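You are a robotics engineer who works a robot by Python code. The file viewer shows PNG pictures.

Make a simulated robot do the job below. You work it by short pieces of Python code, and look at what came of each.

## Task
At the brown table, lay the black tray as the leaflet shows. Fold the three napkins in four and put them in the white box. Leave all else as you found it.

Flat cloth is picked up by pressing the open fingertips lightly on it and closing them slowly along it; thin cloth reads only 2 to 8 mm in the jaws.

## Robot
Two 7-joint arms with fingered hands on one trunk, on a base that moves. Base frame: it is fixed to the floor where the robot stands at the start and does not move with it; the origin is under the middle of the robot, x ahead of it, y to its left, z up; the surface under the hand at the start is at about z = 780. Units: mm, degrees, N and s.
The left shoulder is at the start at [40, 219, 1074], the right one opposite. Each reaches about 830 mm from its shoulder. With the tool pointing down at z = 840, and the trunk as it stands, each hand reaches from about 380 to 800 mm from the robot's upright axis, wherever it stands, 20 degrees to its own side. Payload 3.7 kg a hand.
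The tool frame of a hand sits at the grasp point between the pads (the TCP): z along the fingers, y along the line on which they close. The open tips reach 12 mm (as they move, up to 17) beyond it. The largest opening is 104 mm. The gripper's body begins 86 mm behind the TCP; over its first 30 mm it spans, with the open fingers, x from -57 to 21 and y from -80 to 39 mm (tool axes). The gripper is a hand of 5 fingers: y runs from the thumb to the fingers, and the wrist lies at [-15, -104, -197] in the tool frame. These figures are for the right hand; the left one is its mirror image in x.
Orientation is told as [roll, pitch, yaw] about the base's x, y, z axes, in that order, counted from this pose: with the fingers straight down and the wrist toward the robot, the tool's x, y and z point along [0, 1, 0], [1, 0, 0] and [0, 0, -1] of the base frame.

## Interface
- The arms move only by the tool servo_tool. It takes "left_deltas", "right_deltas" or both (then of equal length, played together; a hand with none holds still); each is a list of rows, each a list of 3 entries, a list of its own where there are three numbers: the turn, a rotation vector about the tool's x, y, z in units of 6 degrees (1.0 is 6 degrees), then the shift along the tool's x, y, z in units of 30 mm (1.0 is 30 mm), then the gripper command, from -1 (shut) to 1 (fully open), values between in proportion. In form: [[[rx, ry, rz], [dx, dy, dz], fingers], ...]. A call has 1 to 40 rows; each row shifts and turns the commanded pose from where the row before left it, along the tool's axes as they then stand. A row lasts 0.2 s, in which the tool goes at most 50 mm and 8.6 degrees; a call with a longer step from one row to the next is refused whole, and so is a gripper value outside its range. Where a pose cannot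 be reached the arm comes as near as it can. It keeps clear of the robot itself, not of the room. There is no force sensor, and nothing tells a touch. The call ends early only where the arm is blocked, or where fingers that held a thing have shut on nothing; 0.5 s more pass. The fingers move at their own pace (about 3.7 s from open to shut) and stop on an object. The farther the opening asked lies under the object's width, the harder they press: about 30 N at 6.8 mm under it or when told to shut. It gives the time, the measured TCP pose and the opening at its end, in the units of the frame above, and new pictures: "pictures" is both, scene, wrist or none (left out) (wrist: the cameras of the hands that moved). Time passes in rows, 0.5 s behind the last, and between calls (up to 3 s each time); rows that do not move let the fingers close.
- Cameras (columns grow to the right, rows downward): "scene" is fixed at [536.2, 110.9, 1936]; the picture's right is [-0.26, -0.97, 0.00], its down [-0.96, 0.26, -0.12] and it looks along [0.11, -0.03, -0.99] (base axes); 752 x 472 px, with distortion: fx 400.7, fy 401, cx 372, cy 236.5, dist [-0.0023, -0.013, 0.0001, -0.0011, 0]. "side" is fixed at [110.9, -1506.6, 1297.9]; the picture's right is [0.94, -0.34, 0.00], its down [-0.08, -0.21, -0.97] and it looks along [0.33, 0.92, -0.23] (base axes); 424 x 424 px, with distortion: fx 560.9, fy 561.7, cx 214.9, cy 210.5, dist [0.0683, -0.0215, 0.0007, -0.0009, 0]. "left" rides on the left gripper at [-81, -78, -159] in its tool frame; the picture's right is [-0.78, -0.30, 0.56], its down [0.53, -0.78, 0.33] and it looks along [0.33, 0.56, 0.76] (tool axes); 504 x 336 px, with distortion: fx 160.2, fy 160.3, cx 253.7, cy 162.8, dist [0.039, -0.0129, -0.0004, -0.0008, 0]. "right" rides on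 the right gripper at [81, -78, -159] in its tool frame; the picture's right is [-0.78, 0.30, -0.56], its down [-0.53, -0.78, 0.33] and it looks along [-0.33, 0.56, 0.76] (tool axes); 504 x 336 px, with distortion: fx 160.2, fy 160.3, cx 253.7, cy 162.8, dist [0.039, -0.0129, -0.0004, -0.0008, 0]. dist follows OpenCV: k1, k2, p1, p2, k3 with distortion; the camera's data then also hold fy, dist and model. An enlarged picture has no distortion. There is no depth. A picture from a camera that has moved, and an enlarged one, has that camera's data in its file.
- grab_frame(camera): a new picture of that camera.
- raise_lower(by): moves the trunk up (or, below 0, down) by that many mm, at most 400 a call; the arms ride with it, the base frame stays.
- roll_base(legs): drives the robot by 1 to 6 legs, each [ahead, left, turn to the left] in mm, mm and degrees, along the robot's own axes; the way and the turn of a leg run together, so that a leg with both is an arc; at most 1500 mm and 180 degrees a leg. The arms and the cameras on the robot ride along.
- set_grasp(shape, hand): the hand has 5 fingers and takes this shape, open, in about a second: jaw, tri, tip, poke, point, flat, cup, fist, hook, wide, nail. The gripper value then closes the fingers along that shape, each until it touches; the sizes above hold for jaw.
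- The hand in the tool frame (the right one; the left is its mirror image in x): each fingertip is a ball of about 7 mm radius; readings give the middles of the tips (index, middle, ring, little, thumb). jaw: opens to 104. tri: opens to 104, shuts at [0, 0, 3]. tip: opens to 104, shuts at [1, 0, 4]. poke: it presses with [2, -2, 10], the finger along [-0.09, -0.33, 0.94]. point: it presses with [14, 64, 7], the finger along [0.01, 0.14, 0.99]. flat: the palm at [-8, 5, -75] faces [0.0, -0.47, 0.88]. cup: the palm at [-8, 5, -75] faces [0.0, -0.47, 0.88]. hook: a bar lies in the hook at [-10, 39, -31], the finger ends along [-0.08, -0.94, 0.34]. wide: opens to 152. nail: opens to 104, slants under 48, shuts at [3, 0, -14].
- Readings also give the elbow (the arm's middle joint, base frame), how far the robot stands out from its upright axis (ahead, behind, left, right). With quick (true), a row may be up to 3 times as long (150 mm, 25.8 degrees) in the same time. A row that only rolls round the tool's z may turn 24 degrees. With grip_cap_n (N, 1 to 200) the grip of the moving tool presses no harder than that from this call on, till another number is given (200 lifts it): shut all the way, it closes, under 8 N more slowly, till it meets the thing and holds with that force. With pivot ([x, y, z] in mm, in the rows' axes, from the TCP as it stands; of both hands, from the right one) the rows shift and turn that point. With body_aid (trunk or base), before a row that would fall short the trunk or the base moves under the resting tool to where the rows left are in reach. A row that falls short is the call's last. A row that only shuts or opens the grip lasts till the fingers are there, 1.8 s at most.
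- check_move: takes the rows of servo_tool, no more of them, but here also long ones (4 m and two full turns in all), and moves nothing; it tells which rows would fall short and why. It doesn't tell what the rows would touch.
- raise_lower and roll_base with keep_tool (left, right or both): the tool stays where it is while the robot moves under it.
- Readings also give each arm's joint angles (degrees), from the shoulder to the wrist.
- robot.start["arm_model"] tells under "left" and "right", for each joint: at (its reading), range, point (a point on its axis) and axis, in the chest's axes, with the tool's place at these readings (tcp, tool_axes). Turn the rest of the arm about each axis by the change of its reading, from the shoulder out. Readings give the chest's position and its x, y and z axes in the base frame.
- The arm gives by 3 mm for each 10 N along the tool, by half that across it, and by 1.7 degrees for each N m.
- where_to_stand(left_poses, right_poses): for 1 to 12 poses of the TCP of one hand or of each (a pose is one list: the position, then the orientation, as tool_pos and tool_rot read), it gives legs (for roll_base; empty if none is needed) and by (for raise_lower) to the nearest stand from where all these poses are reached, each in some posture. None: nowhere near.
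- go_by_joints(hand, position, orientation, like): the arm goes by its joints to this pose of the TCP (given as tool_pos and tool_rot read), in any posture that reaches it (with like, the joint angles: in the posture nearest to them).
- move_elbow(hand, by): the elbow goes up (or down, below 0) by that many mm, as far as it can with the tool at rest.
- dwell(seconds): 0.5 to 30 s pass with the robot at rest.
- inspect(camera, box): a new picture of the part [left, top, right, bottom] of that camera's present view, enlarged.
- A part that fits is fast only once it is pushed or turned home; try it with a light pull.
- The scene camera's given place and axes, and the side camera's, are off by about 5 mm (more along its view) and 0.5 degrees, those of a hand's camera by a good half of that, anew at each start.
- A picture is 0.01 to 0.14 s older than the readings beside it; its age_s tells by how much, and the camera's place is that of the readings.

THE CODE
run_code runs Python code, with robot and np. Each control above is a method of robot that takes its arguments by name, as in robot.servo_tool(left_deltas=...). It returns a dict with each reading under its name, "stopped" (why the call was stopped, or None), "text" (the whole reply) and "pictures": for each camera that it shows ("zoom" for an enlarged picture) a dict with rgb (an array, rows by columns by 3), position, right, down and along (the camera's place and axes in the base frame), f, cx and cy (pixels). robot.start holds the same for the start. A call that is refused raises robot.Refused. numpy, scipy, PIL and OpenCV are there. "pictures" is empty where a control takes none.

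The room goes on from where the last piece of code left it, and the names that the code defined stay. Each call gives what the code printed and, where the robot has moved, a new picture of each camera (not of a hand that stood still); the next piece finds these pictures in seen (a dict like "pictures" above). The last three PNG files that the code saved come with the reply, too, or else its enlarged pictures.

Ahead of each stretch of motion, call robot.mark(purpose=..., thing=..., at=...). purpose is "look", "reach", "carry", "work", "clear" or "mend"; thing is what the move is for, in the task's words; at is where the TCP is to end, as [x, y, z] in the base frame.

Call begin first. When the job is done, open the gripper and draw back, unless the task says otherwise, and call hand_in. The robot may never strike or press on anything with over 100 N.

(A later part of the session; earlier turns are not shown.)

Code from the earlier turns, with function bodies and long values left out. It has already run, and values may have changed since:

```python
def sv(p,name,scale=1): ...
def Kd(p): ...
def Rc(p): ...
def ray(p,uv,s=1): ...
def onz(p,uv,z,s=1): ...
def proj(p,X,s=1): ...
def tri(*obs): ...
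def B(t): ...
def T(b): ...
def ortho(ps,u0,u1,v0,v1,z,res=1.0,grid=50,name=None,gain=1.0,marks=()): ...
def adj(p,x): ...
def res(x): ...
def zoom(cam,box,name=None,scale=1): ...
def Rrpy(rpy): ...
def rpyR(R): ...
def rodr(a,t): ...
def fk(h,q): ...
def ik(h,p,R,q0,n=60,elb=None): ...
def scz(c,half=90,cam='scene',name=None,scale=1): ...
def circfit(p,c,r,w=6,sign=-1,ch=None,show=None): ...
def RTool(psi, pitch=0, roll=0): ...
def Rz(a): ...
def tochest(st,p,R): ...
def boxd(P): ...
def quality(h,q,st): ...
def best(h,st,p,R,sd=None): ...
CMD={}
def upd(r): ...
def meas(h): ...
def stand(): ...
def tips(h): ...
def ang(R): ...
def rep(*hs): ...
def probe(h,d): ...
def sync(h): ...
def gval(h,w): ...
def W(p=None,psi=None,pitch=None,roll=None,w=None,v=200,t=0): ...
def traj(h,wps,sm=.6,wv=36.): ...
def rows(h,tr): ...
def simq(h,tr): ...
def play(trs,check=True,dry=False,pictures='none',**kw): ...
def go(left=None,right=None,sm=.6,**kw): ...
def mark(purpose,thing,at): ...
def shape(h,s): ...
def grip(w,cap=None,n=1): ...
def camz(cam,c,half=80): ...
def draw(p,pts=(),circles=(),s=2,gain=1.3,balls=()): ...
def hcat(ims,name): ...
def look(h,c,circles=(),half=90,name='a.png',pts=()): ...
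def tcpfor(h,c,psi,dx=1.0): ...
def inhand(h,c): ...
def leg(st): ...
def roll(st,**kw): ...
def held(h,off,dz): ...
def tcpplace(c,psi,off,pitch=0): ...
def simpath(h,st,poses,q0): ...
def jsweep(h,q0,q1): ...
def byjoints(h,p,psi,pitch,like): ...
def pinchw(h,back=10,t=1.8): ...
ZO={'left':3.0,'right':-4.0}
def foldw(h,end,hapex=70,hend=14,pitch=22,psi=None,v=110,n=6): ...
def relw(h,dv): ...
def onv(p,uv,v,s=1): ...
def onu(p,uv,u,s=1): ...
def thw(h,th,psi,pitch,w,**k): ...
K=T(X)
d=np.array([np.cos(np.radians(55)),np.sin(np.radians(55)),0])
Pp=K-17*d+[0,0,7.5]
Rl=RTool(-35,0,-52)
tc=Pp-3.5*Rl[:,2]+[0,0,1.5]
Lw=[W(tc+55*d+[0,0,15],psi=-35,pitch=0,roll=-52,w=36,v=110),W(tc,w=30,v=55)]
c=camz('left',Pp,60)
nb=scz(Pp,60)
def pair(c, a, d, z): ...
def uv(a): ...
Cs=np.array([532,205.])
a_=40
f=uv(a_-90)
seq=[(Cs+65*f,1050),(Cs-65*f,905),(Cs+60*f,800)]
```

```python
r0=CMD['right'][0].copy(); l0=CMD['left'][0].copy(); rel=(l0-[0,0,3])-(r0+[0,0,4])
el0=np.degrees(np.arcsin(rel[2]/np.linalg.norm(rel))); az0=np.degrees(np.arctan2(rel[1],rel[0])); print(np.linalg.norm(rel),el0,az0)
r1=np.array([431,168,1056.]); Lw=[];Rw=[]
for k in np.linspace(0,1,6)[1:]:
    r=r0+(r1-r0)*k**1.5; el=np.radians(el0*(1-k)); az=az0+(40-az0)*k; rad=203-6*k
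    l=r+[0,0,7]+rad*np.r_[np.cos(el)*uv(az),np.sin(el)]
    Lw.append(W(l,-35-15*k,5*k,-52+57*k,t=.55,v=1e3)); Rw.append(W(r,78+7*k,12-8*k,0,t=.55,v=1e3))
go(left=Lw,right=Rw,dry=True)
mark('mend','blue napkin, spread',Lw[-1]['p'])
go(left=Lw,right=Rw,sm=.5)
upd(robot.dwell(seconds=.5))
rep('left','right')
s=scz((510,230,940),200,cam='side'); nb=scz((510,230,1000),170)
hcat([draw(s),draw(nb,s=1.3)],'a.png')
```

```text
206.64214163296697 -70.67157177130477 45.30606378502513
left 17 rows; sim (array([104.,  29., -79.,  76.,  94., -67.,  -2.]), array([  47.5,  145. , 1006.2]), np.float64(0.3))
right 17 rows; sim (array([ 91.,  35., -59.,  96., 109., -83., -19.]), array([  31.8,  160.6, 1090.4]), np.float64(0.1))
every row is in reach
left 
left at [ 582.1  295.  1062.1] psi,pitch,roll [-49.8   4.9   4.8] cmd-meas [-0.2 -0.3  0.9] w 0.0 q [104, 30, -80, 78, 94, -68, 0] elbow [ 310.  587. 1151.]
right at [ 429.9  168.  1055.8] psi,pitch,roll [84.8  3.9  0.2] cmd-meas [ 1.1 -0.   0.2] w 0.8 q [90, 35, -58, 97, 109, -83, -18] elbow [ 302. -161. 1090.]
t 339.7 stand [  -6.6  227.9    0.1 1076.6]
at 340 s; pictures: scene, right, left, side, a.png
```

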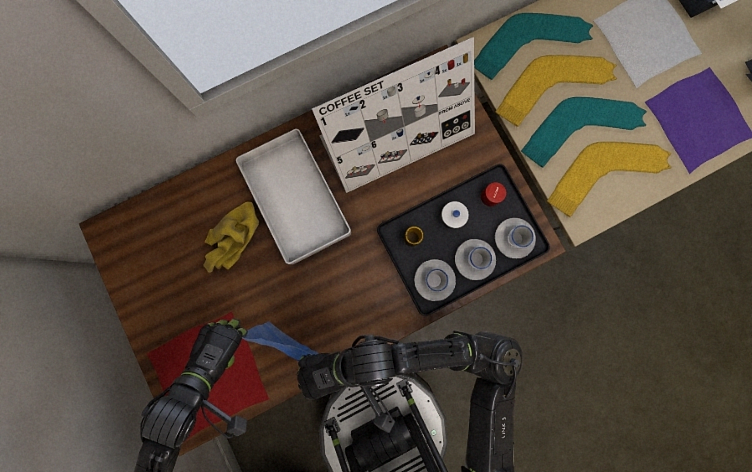

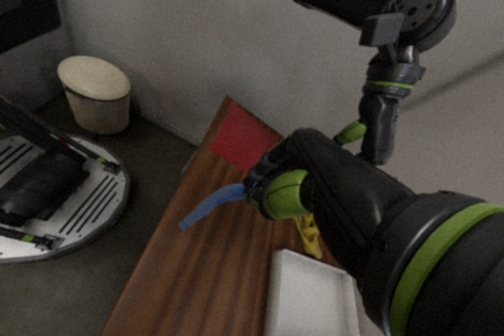

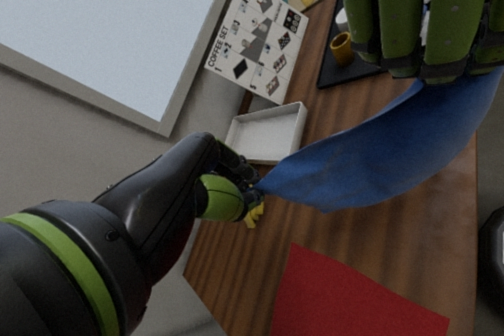

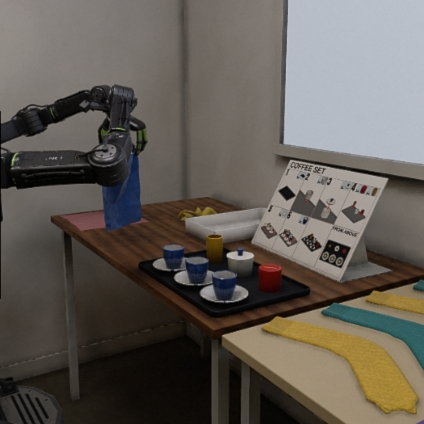

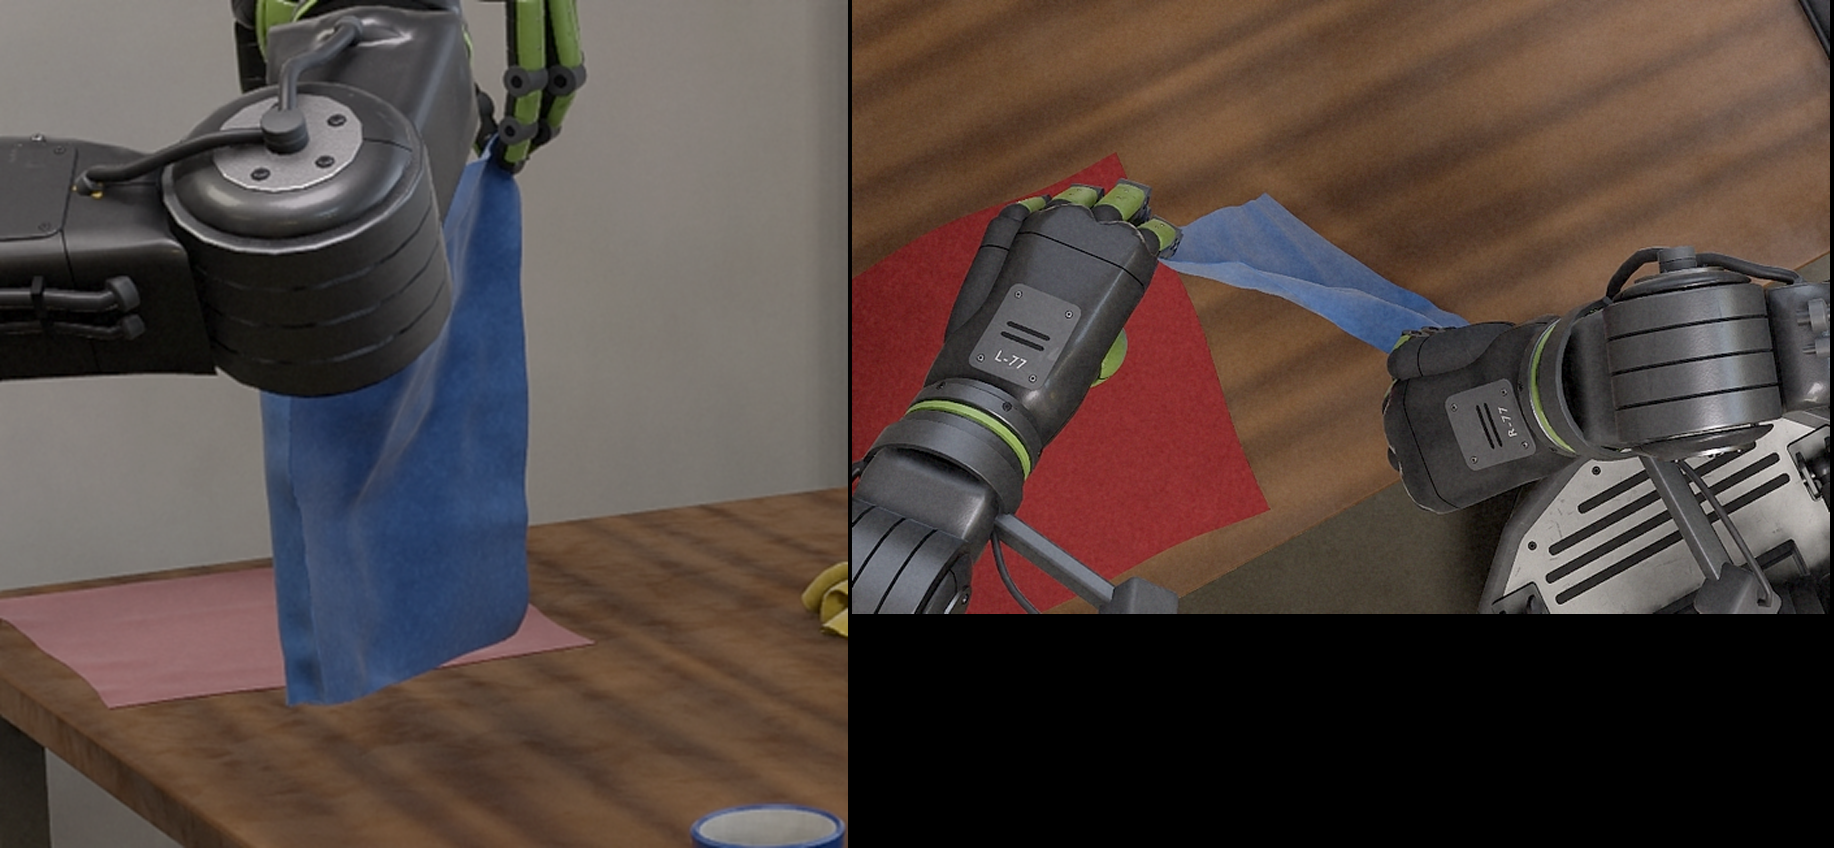

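```python
mark('mend','blue napkin, lay in half',(650,220,1060))
roll((60,150,0))
upd(robot.dwell(seconds=1.0))
rep('left','right')
s=scz((575,155,940),200,cam='side'); nb=scz((575,155,950),170)
hcat([draw(s),draw(nb,s=1.3)],'a.png')
c=robot.grab_frame(camera='left')['pictures']['left']; sv(draw(c,s=2.5),'b.png')
```

```text
left at [ 649.4  218.2 1061.9] psi,pitch,roll [-49.7   4.9   4.8] cmd-meas [-0.6 -0.4 -0.1] w 0.0 q [104, 30, -80, 78, 94, -68, 0] elbow [ 377.  510. 1151.]
right at [ 496.9   91.6 1055.1] psi,pitch,roll [84.8  3.9  0.2] cmd-meas [ 0.4  0.2 -0.1] w 0.8 q [90, 35, -58, 97, 109, -83, -18] elbow [ 369. -238. 1090.]
t 343.6 stand [  61.9  150.3   -0.2 1076.7]
at 345 s; pictures: scene, right, left, side, a.png, b.png
```

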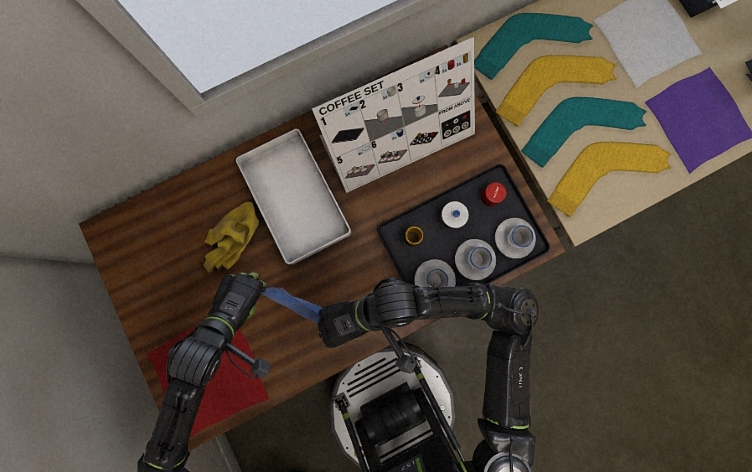

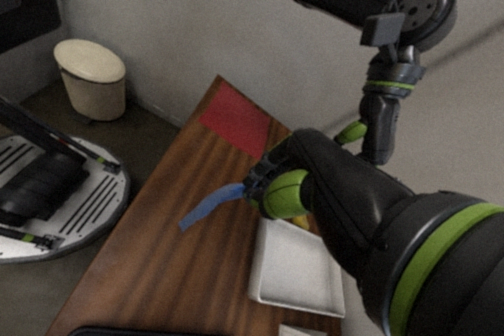

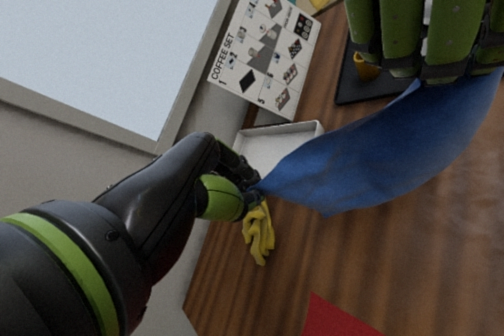

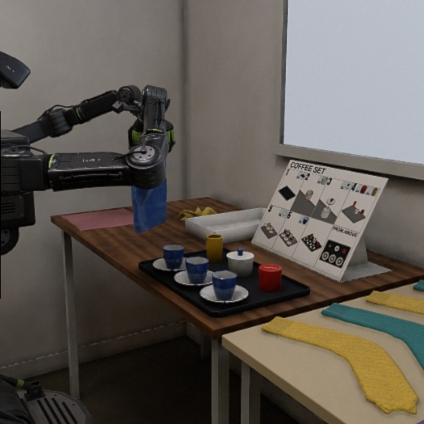

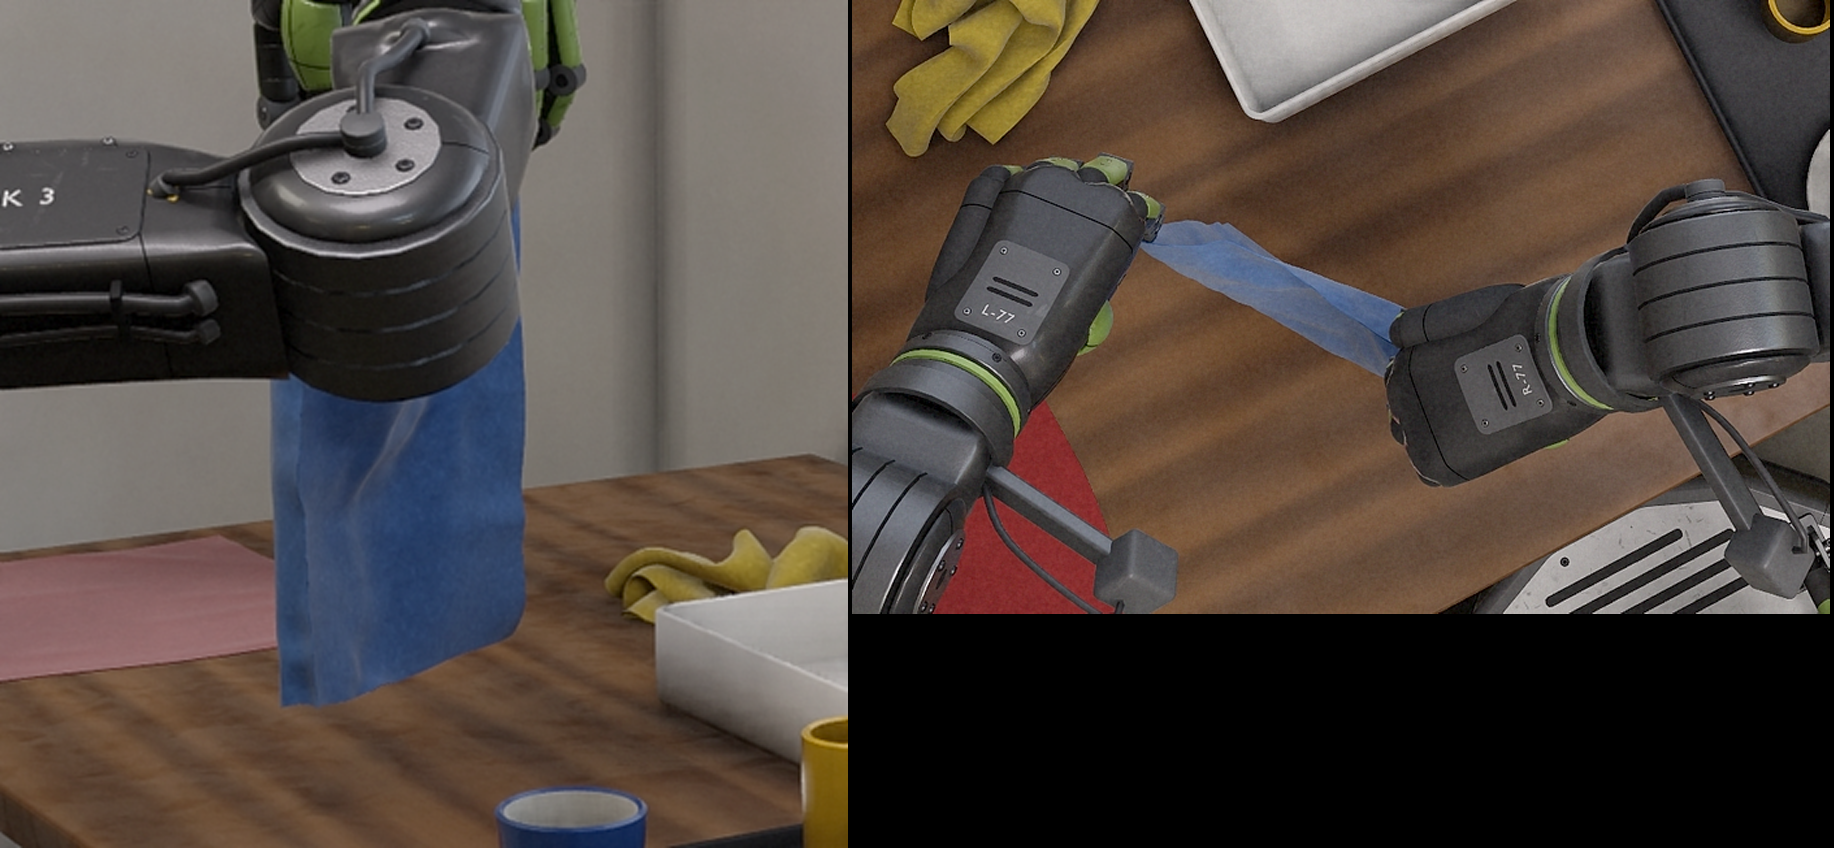

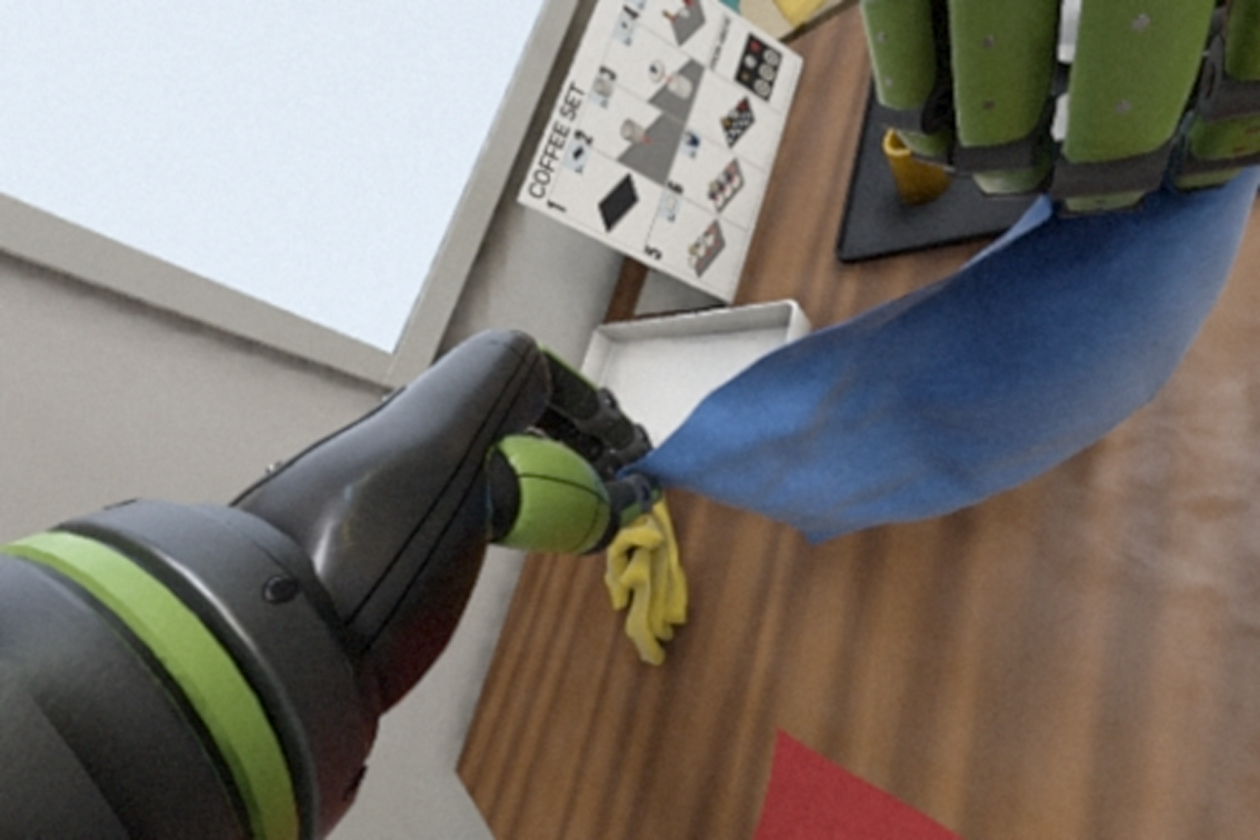

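```python
def onplane(p,px,s_,p0,n):
    o=T(p['position']); v=T(np.array(p['position'])+ray(p,px,s_))-o; n=np.r_[n,0]
    return o+v*np.dot(np.array(p0)-o,n)/np.dot(v,n)
for px in [(282,706),(518,635)]: print(onplane(s,px,2,(574,155,0),f).round())
def pw(c,a,d,z,Lk={},Rk={},t=0,v=1e3):
    l,r=pair(c,a,d,z); return W(l,t=t,v=v,**Lk),W(r,t=t,v=v,**Rk)
def go2(ws,**k): return go(left=[w[0] for w in ws],right=[w[1] for w in ws],**k)
c0=np.array([579,155.])+20*f
ws=[pw(c0,40,204,1046,dict(pitch=3),dict(pitch=2),t=.7),pw(c0-45*f,40,205,1016,t=.7),pw(c0-160*f,40,205,903,dict(pitch=3),dict(pitch=0),t=1.9)]
go2(ws,dry=True)
```

```text
[456.  56. 843.]
[658. 226. 811.]
left 20 rows; sim (array([ 89.,  58., -85., 107.,  86., -54.,  -0.]), array([  36.7,  140.8, 1077.2]), np.float64(0.3))
right 20 rows; sim (array([ 78.,  26., -74., 116.,  83., -68.,   4.]), array([  27.7,  144.2, 1023. ]), np.float64(0.1))
every row is in reach
left
at 346 s; pictures: scene, side
```

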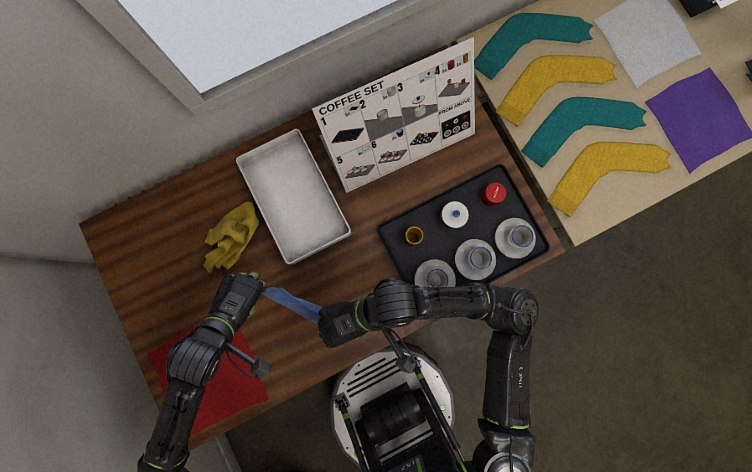

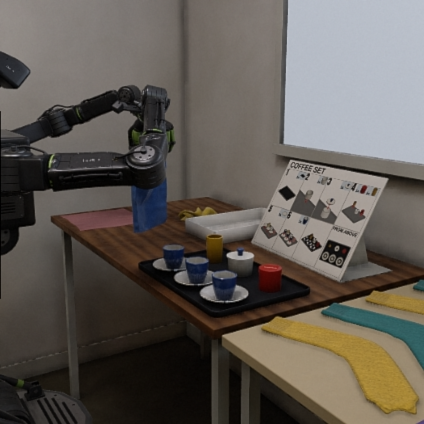

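```python
def pw2(c,a,d,z,dz,Lk={},Rk={},t=0,v=1e3):
    l,r=pair(c,a,d,z); r[2]-=dz; return W(l,t=t,v=v,**Lk),W(r,t=t,v=v,**Rk)
c0=np.array([583,158.])+20*f
ws=[pw2(c0,40,201,1043,26,dict(pitch=3),dict(pitch=2),t=.8),pw2(c0-42*f,40,202,1015,27,t=.7),pw2(c0-155*f,40,202,905,27,dict(pitch=3),dict(pitch=0),t=1.9)]
go2(ws,sm=.5)
rep('left','right')
s=scz((540,200,830),190,cam='side'); nb=scz((540,200,790),200)
sv(draw(s),'a.png')
ortho(nb,370,730,0,380,782,.45,grid=20,name='b.png',gain=1.3)
c=robot.grab_frame(camera='left')['pictures']['left']; c2=robot.grab_frame(camera='right')['pictures']['right']; hcat([draw(c,s=1.8),draw(c2,s=1.8)],'c.png')
```

```text
left at [573.3 326.8 908.1] psi,pitch,roll [-49.7   3.    5. ] cmd-meas [ 0.3 -0.5 -0.1] w 0.0 q [89, 57, -84, 107, 86, -55, 0] elbow [ 293.  623. 1076.]
right at [418.2 196.3 874.5] psi,pitch,roll [84.9 -0.   0. ] cmd-meas [ 0.6  0.2 -0.5] w 0.8 q [75, 26, -74, 116, 80, -67, 2] elbow [ 385. -194. 1006.]
t 350.7 stand [  61.9  150.3   -0.2 1076.5]
at 351 s; pictures: scene, right, left, side, a.png, b.png, c.png
```

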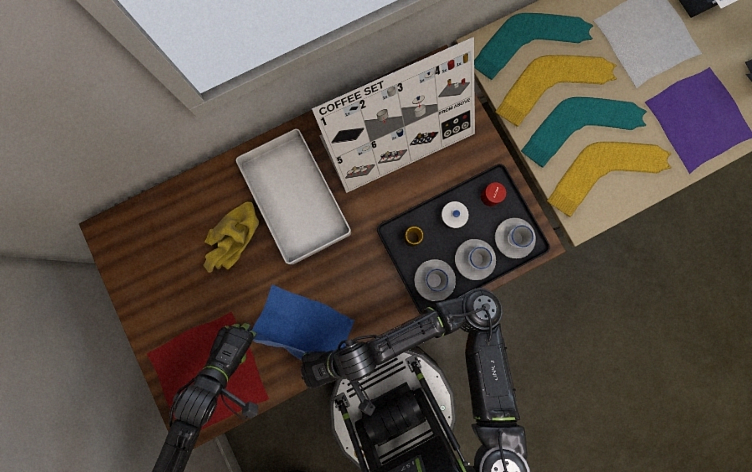

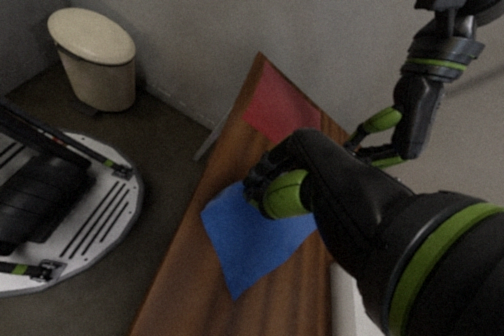

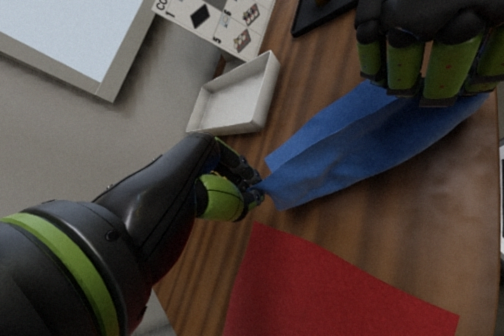

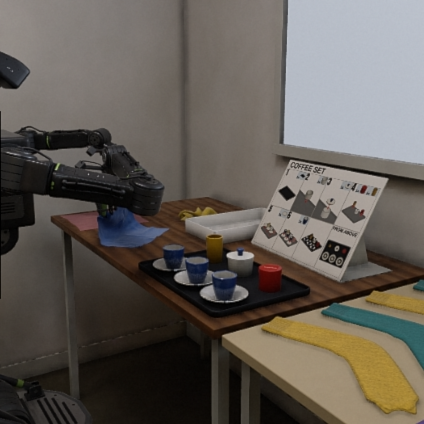

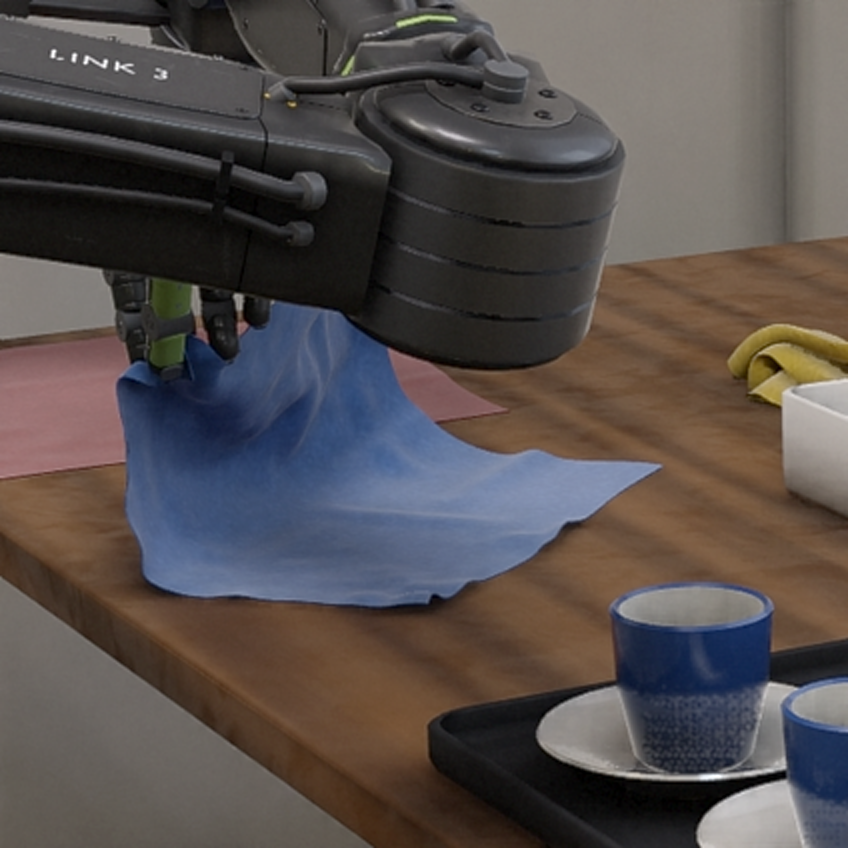

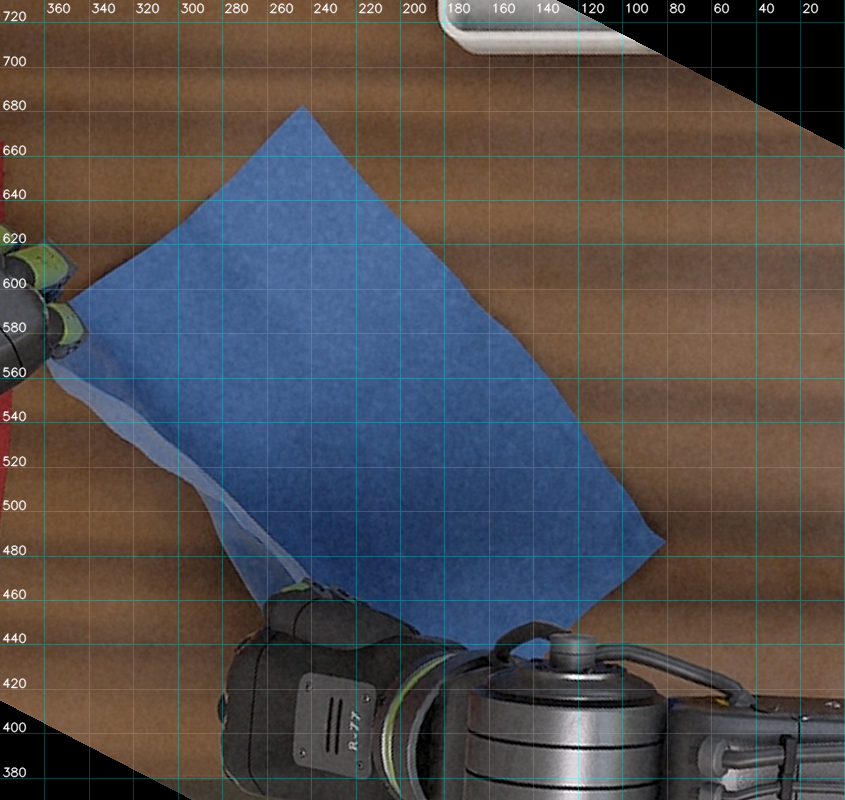

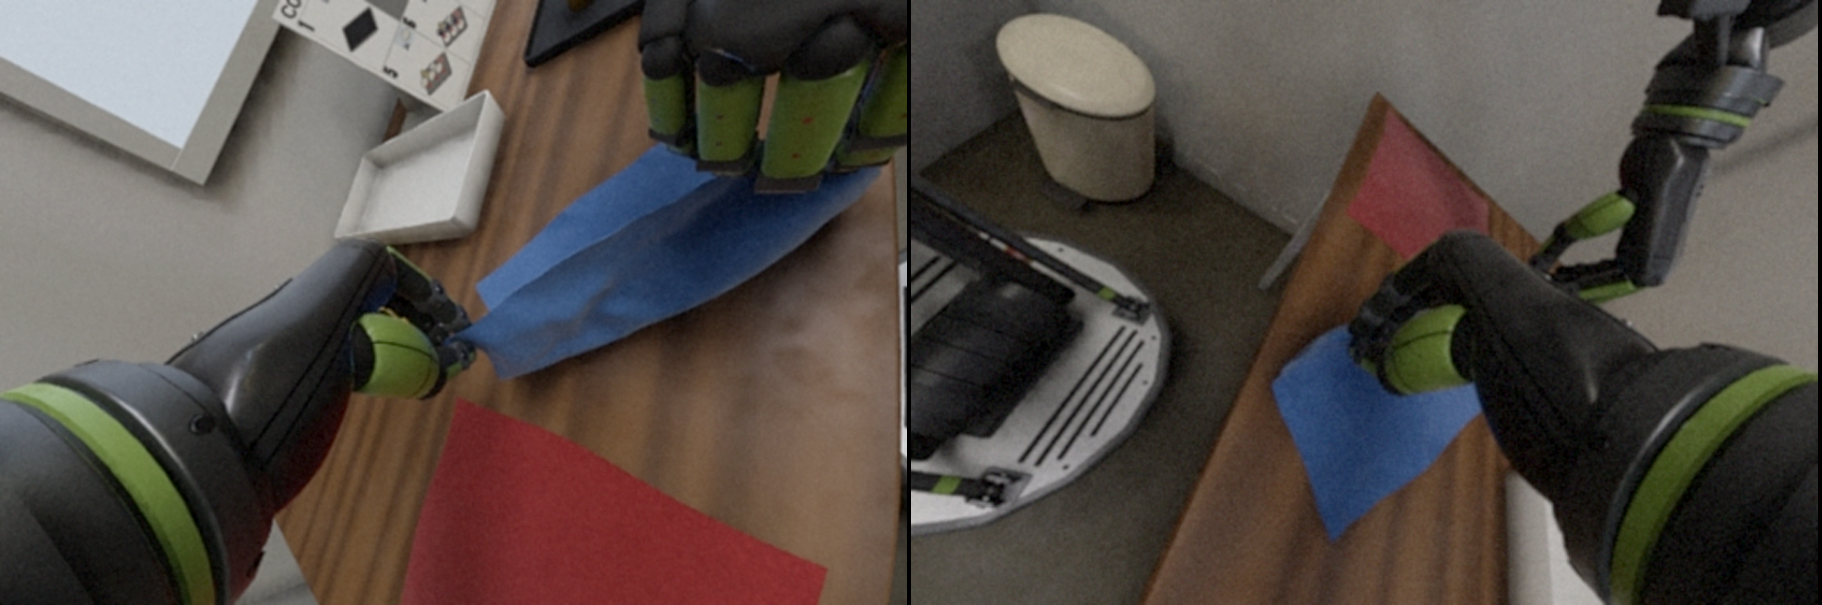

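```python
l0=CMD['left'][0].copy(); r0=CMD['right'][0].copy(); lE=np.array([662,250.]); rE=np.array([492,143.])
ws=[]
for k,(fr,hl,hr) in enumerate([(.26,117,92),(.5,103,81),(.72,82,64),(.88,56,44),(1,22,22)]):
    l=np.r_[l0[:2]+(lE-l0[:2])*fr,783+hl+3]; r=np.r_[r0[:2]+(rE-r0[:2])*fr,783+hr-4]
    ws.append((W(l,pitch=3-16*fr,roll=3,t=.45,v=1e3),W(r,pitch=3*fr,t=.45,v=1e3)))
go2(ws,dry=True)
mark('work','blue napkin, first fold',np.r_[lE,805])
go2(ws,sm=.4)
rep('left','right')
s=scz((540,180,810),170,cam='side'); nb=scz((540,200,790),200)
sv(draw(s),'a.png')
ortho(nb,370,730,0,380,786,.45,grid=20,name='b.png',gain=1.3)
c=camz('left',(610,240,790),130); c2=camz('right',(470,130,790),110); hcat([draw(c,s=1.8),draw(c2,s=1.8)],'c.png')
```

```text
left 15 rows; sim (array([ 84.,  24., -91.,  66.,  88., -61.,  -9.]), array([  38.8,  139.2, 1049.2]), np.float64(0.2))
right 15 rows; sim (array([ 66.,  33., -74., 101.,  86., -59., -24.]), array([ 29.4, 143.5, 968.2]), np.float64(0.2))
every row is in reach
left 
left at [662.4 250.7 808.2] psi,pitch,roll [-49.9 -12.8   2.9] cmd-meas [-0.4 -0.7 -0.2] w 0.0 q [84, 24, -90, 67, 87, -61, -9] elbow [ 398.  481. 1049.]
right at [491.1 142.5 801. ] psi,pitch,roll [84.9  2.9  0.1] cmd-meas [0.9 0.5 0. ] w 0.8 q [65, 34, -73, 103, 85, -59, -23] elbow [ 352. -228.  968.]
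t 354.6 stand [  61.9  150.3   -0.2 1077. ]
at 355 s; pictures: scene, right, left, side, a.png, b.png, c.png
```

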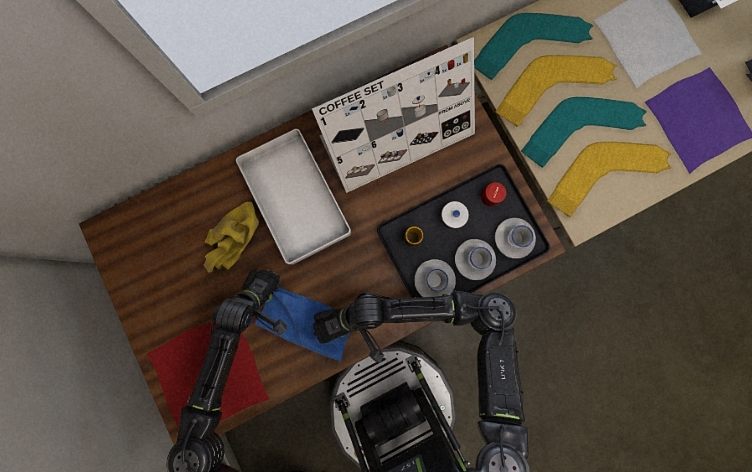

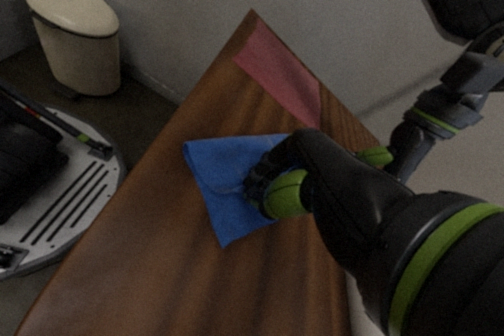

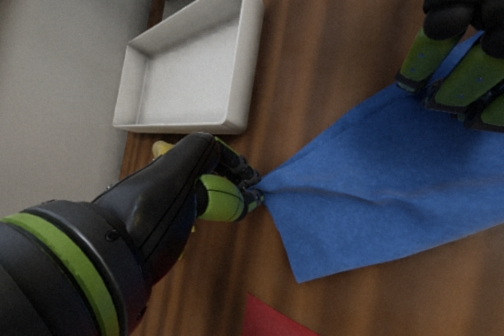

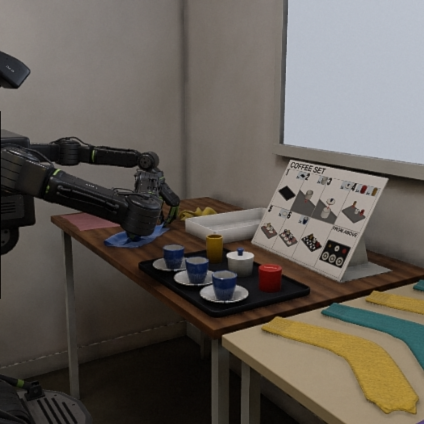

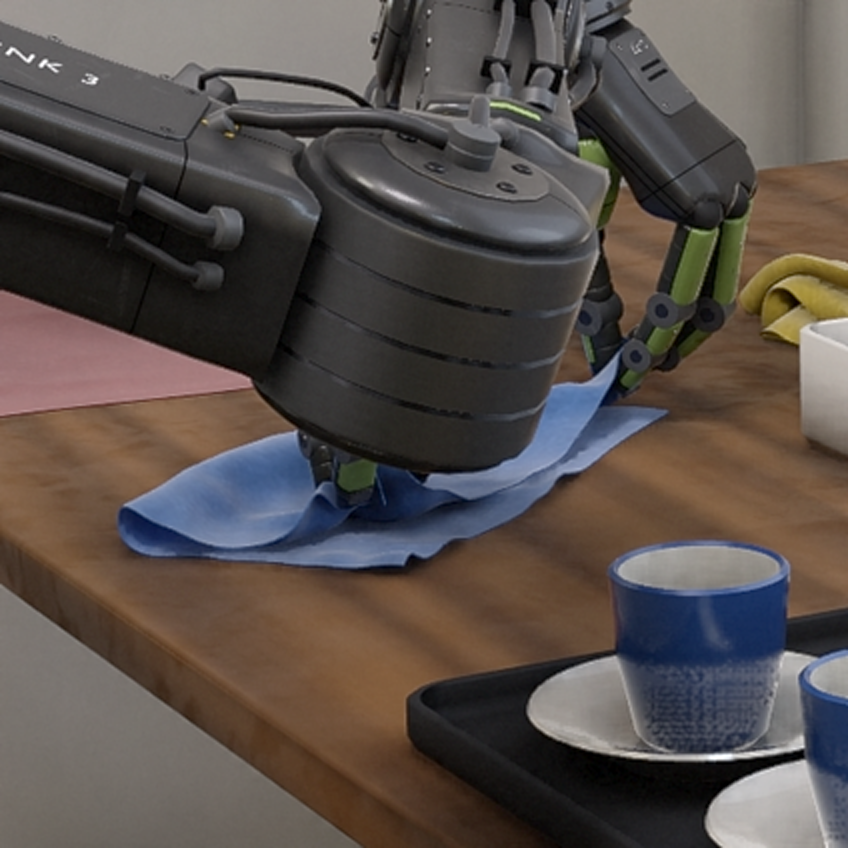

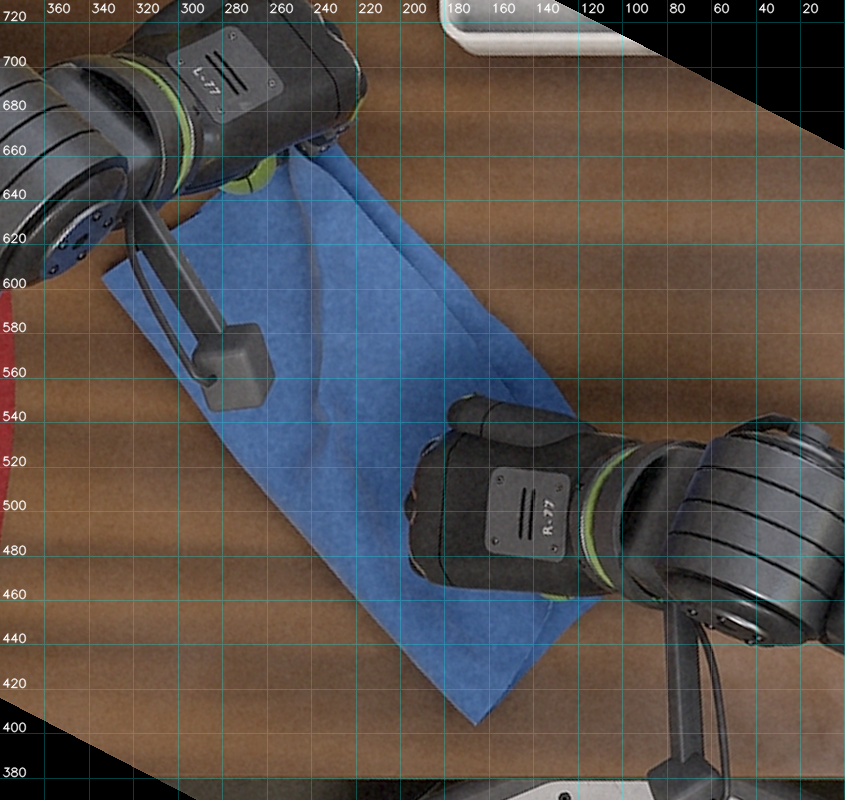

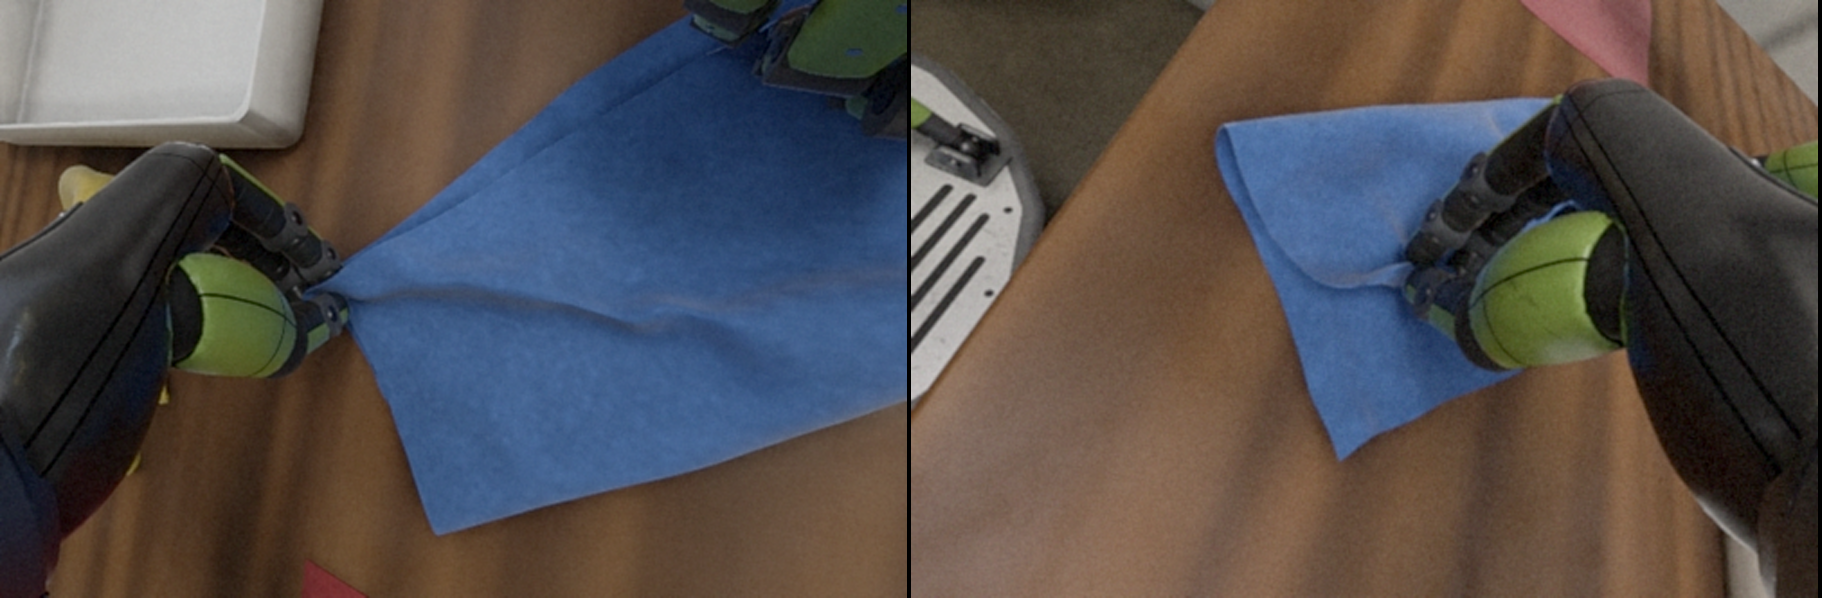

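```python
l0=CMD['left'][0].copy(); r0=CMD['right'][0].copy(); f3=np.r_[f,0]; yr=np.r_[uv(85),0]
Lw=[W(l0+[0,0,-5],pitch=-8,t=.4),W(l0+[0,0,-4]+10*f3,w=26,t=1.1),W(l0+[0,0,3]+30*f3,t=.6),W(l0+[0,0,55]+32*f3,pitch=0,roll=0,t=.7),W((590,330,900),psi=-20,w=30,t=1.1)]
Rw=[W(r0+[0,0,-5],t=.4),W(r0+[0,0,-5]-12*yr,w=26,t=1.1),W(r0+[0,0,4]-24*yr,t=.6),W(r0+[0,0,60]-30*yr,pitch=0,t=.7),W((500,20,900),psi=55,w=30,t=1.1)]
go(left=Lw,right=Rw,dry=True)
mark('clear','blue napkin',(590,330,900))
go(left=Lw,right=Rw,sm=.4)
rep('left','right')
s=scz((540,180,800),150,cam='side'); nb=scz((540,200,790),200)
sv(draw(s),'a.png')
ortho(nb,370,730,0,380,786,.45,grid=20,name='b.png',gain=1.3)
c=camz('left',(560,220,790),170); c2=camz('right',(500,150,790),150); hcat([draw(c,s=1.8),draw(c2,s=1.8)],'c.png')
```

```text
left 23 rows; sim (array([ 92.,  53., -89., 107.,  69., -62.,  40.]), array([  37.2,  137.1, 1040.2]), np.float64(0.3))
right 23 rows; sim (array([ 74.,  53., -67., 117.,  82., -67.,   7.]), array([ 27. , 151.3, 964.3]), np.float64(0.3))
every row is in reach
left 
left at [590.3 331.1 900.4] psi,pitch,roll [-19.8  -0.   -0.1] cmd-meas [-0.3 -1.1 -0.4] w 29.2 q [92, 53, -89, 107, 69, -63, 40] elbow [ 311.  609. 1086.]
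right at [499.8  20.2 899.6] psi,pitch,roll [54.9 -0.1  0.4] cmd-meas [ 0.2 -0.2  0.4] w 30.0 q [74, 54, -67, 118, 83, -67, 7] elbow [ 296. -315. 1031.]
t 359.6 stand [  61.9  150.3   -0.2 1077.4]
at 360 s; pictures: scene, right, left, side, a.png, b.png, c.png
```

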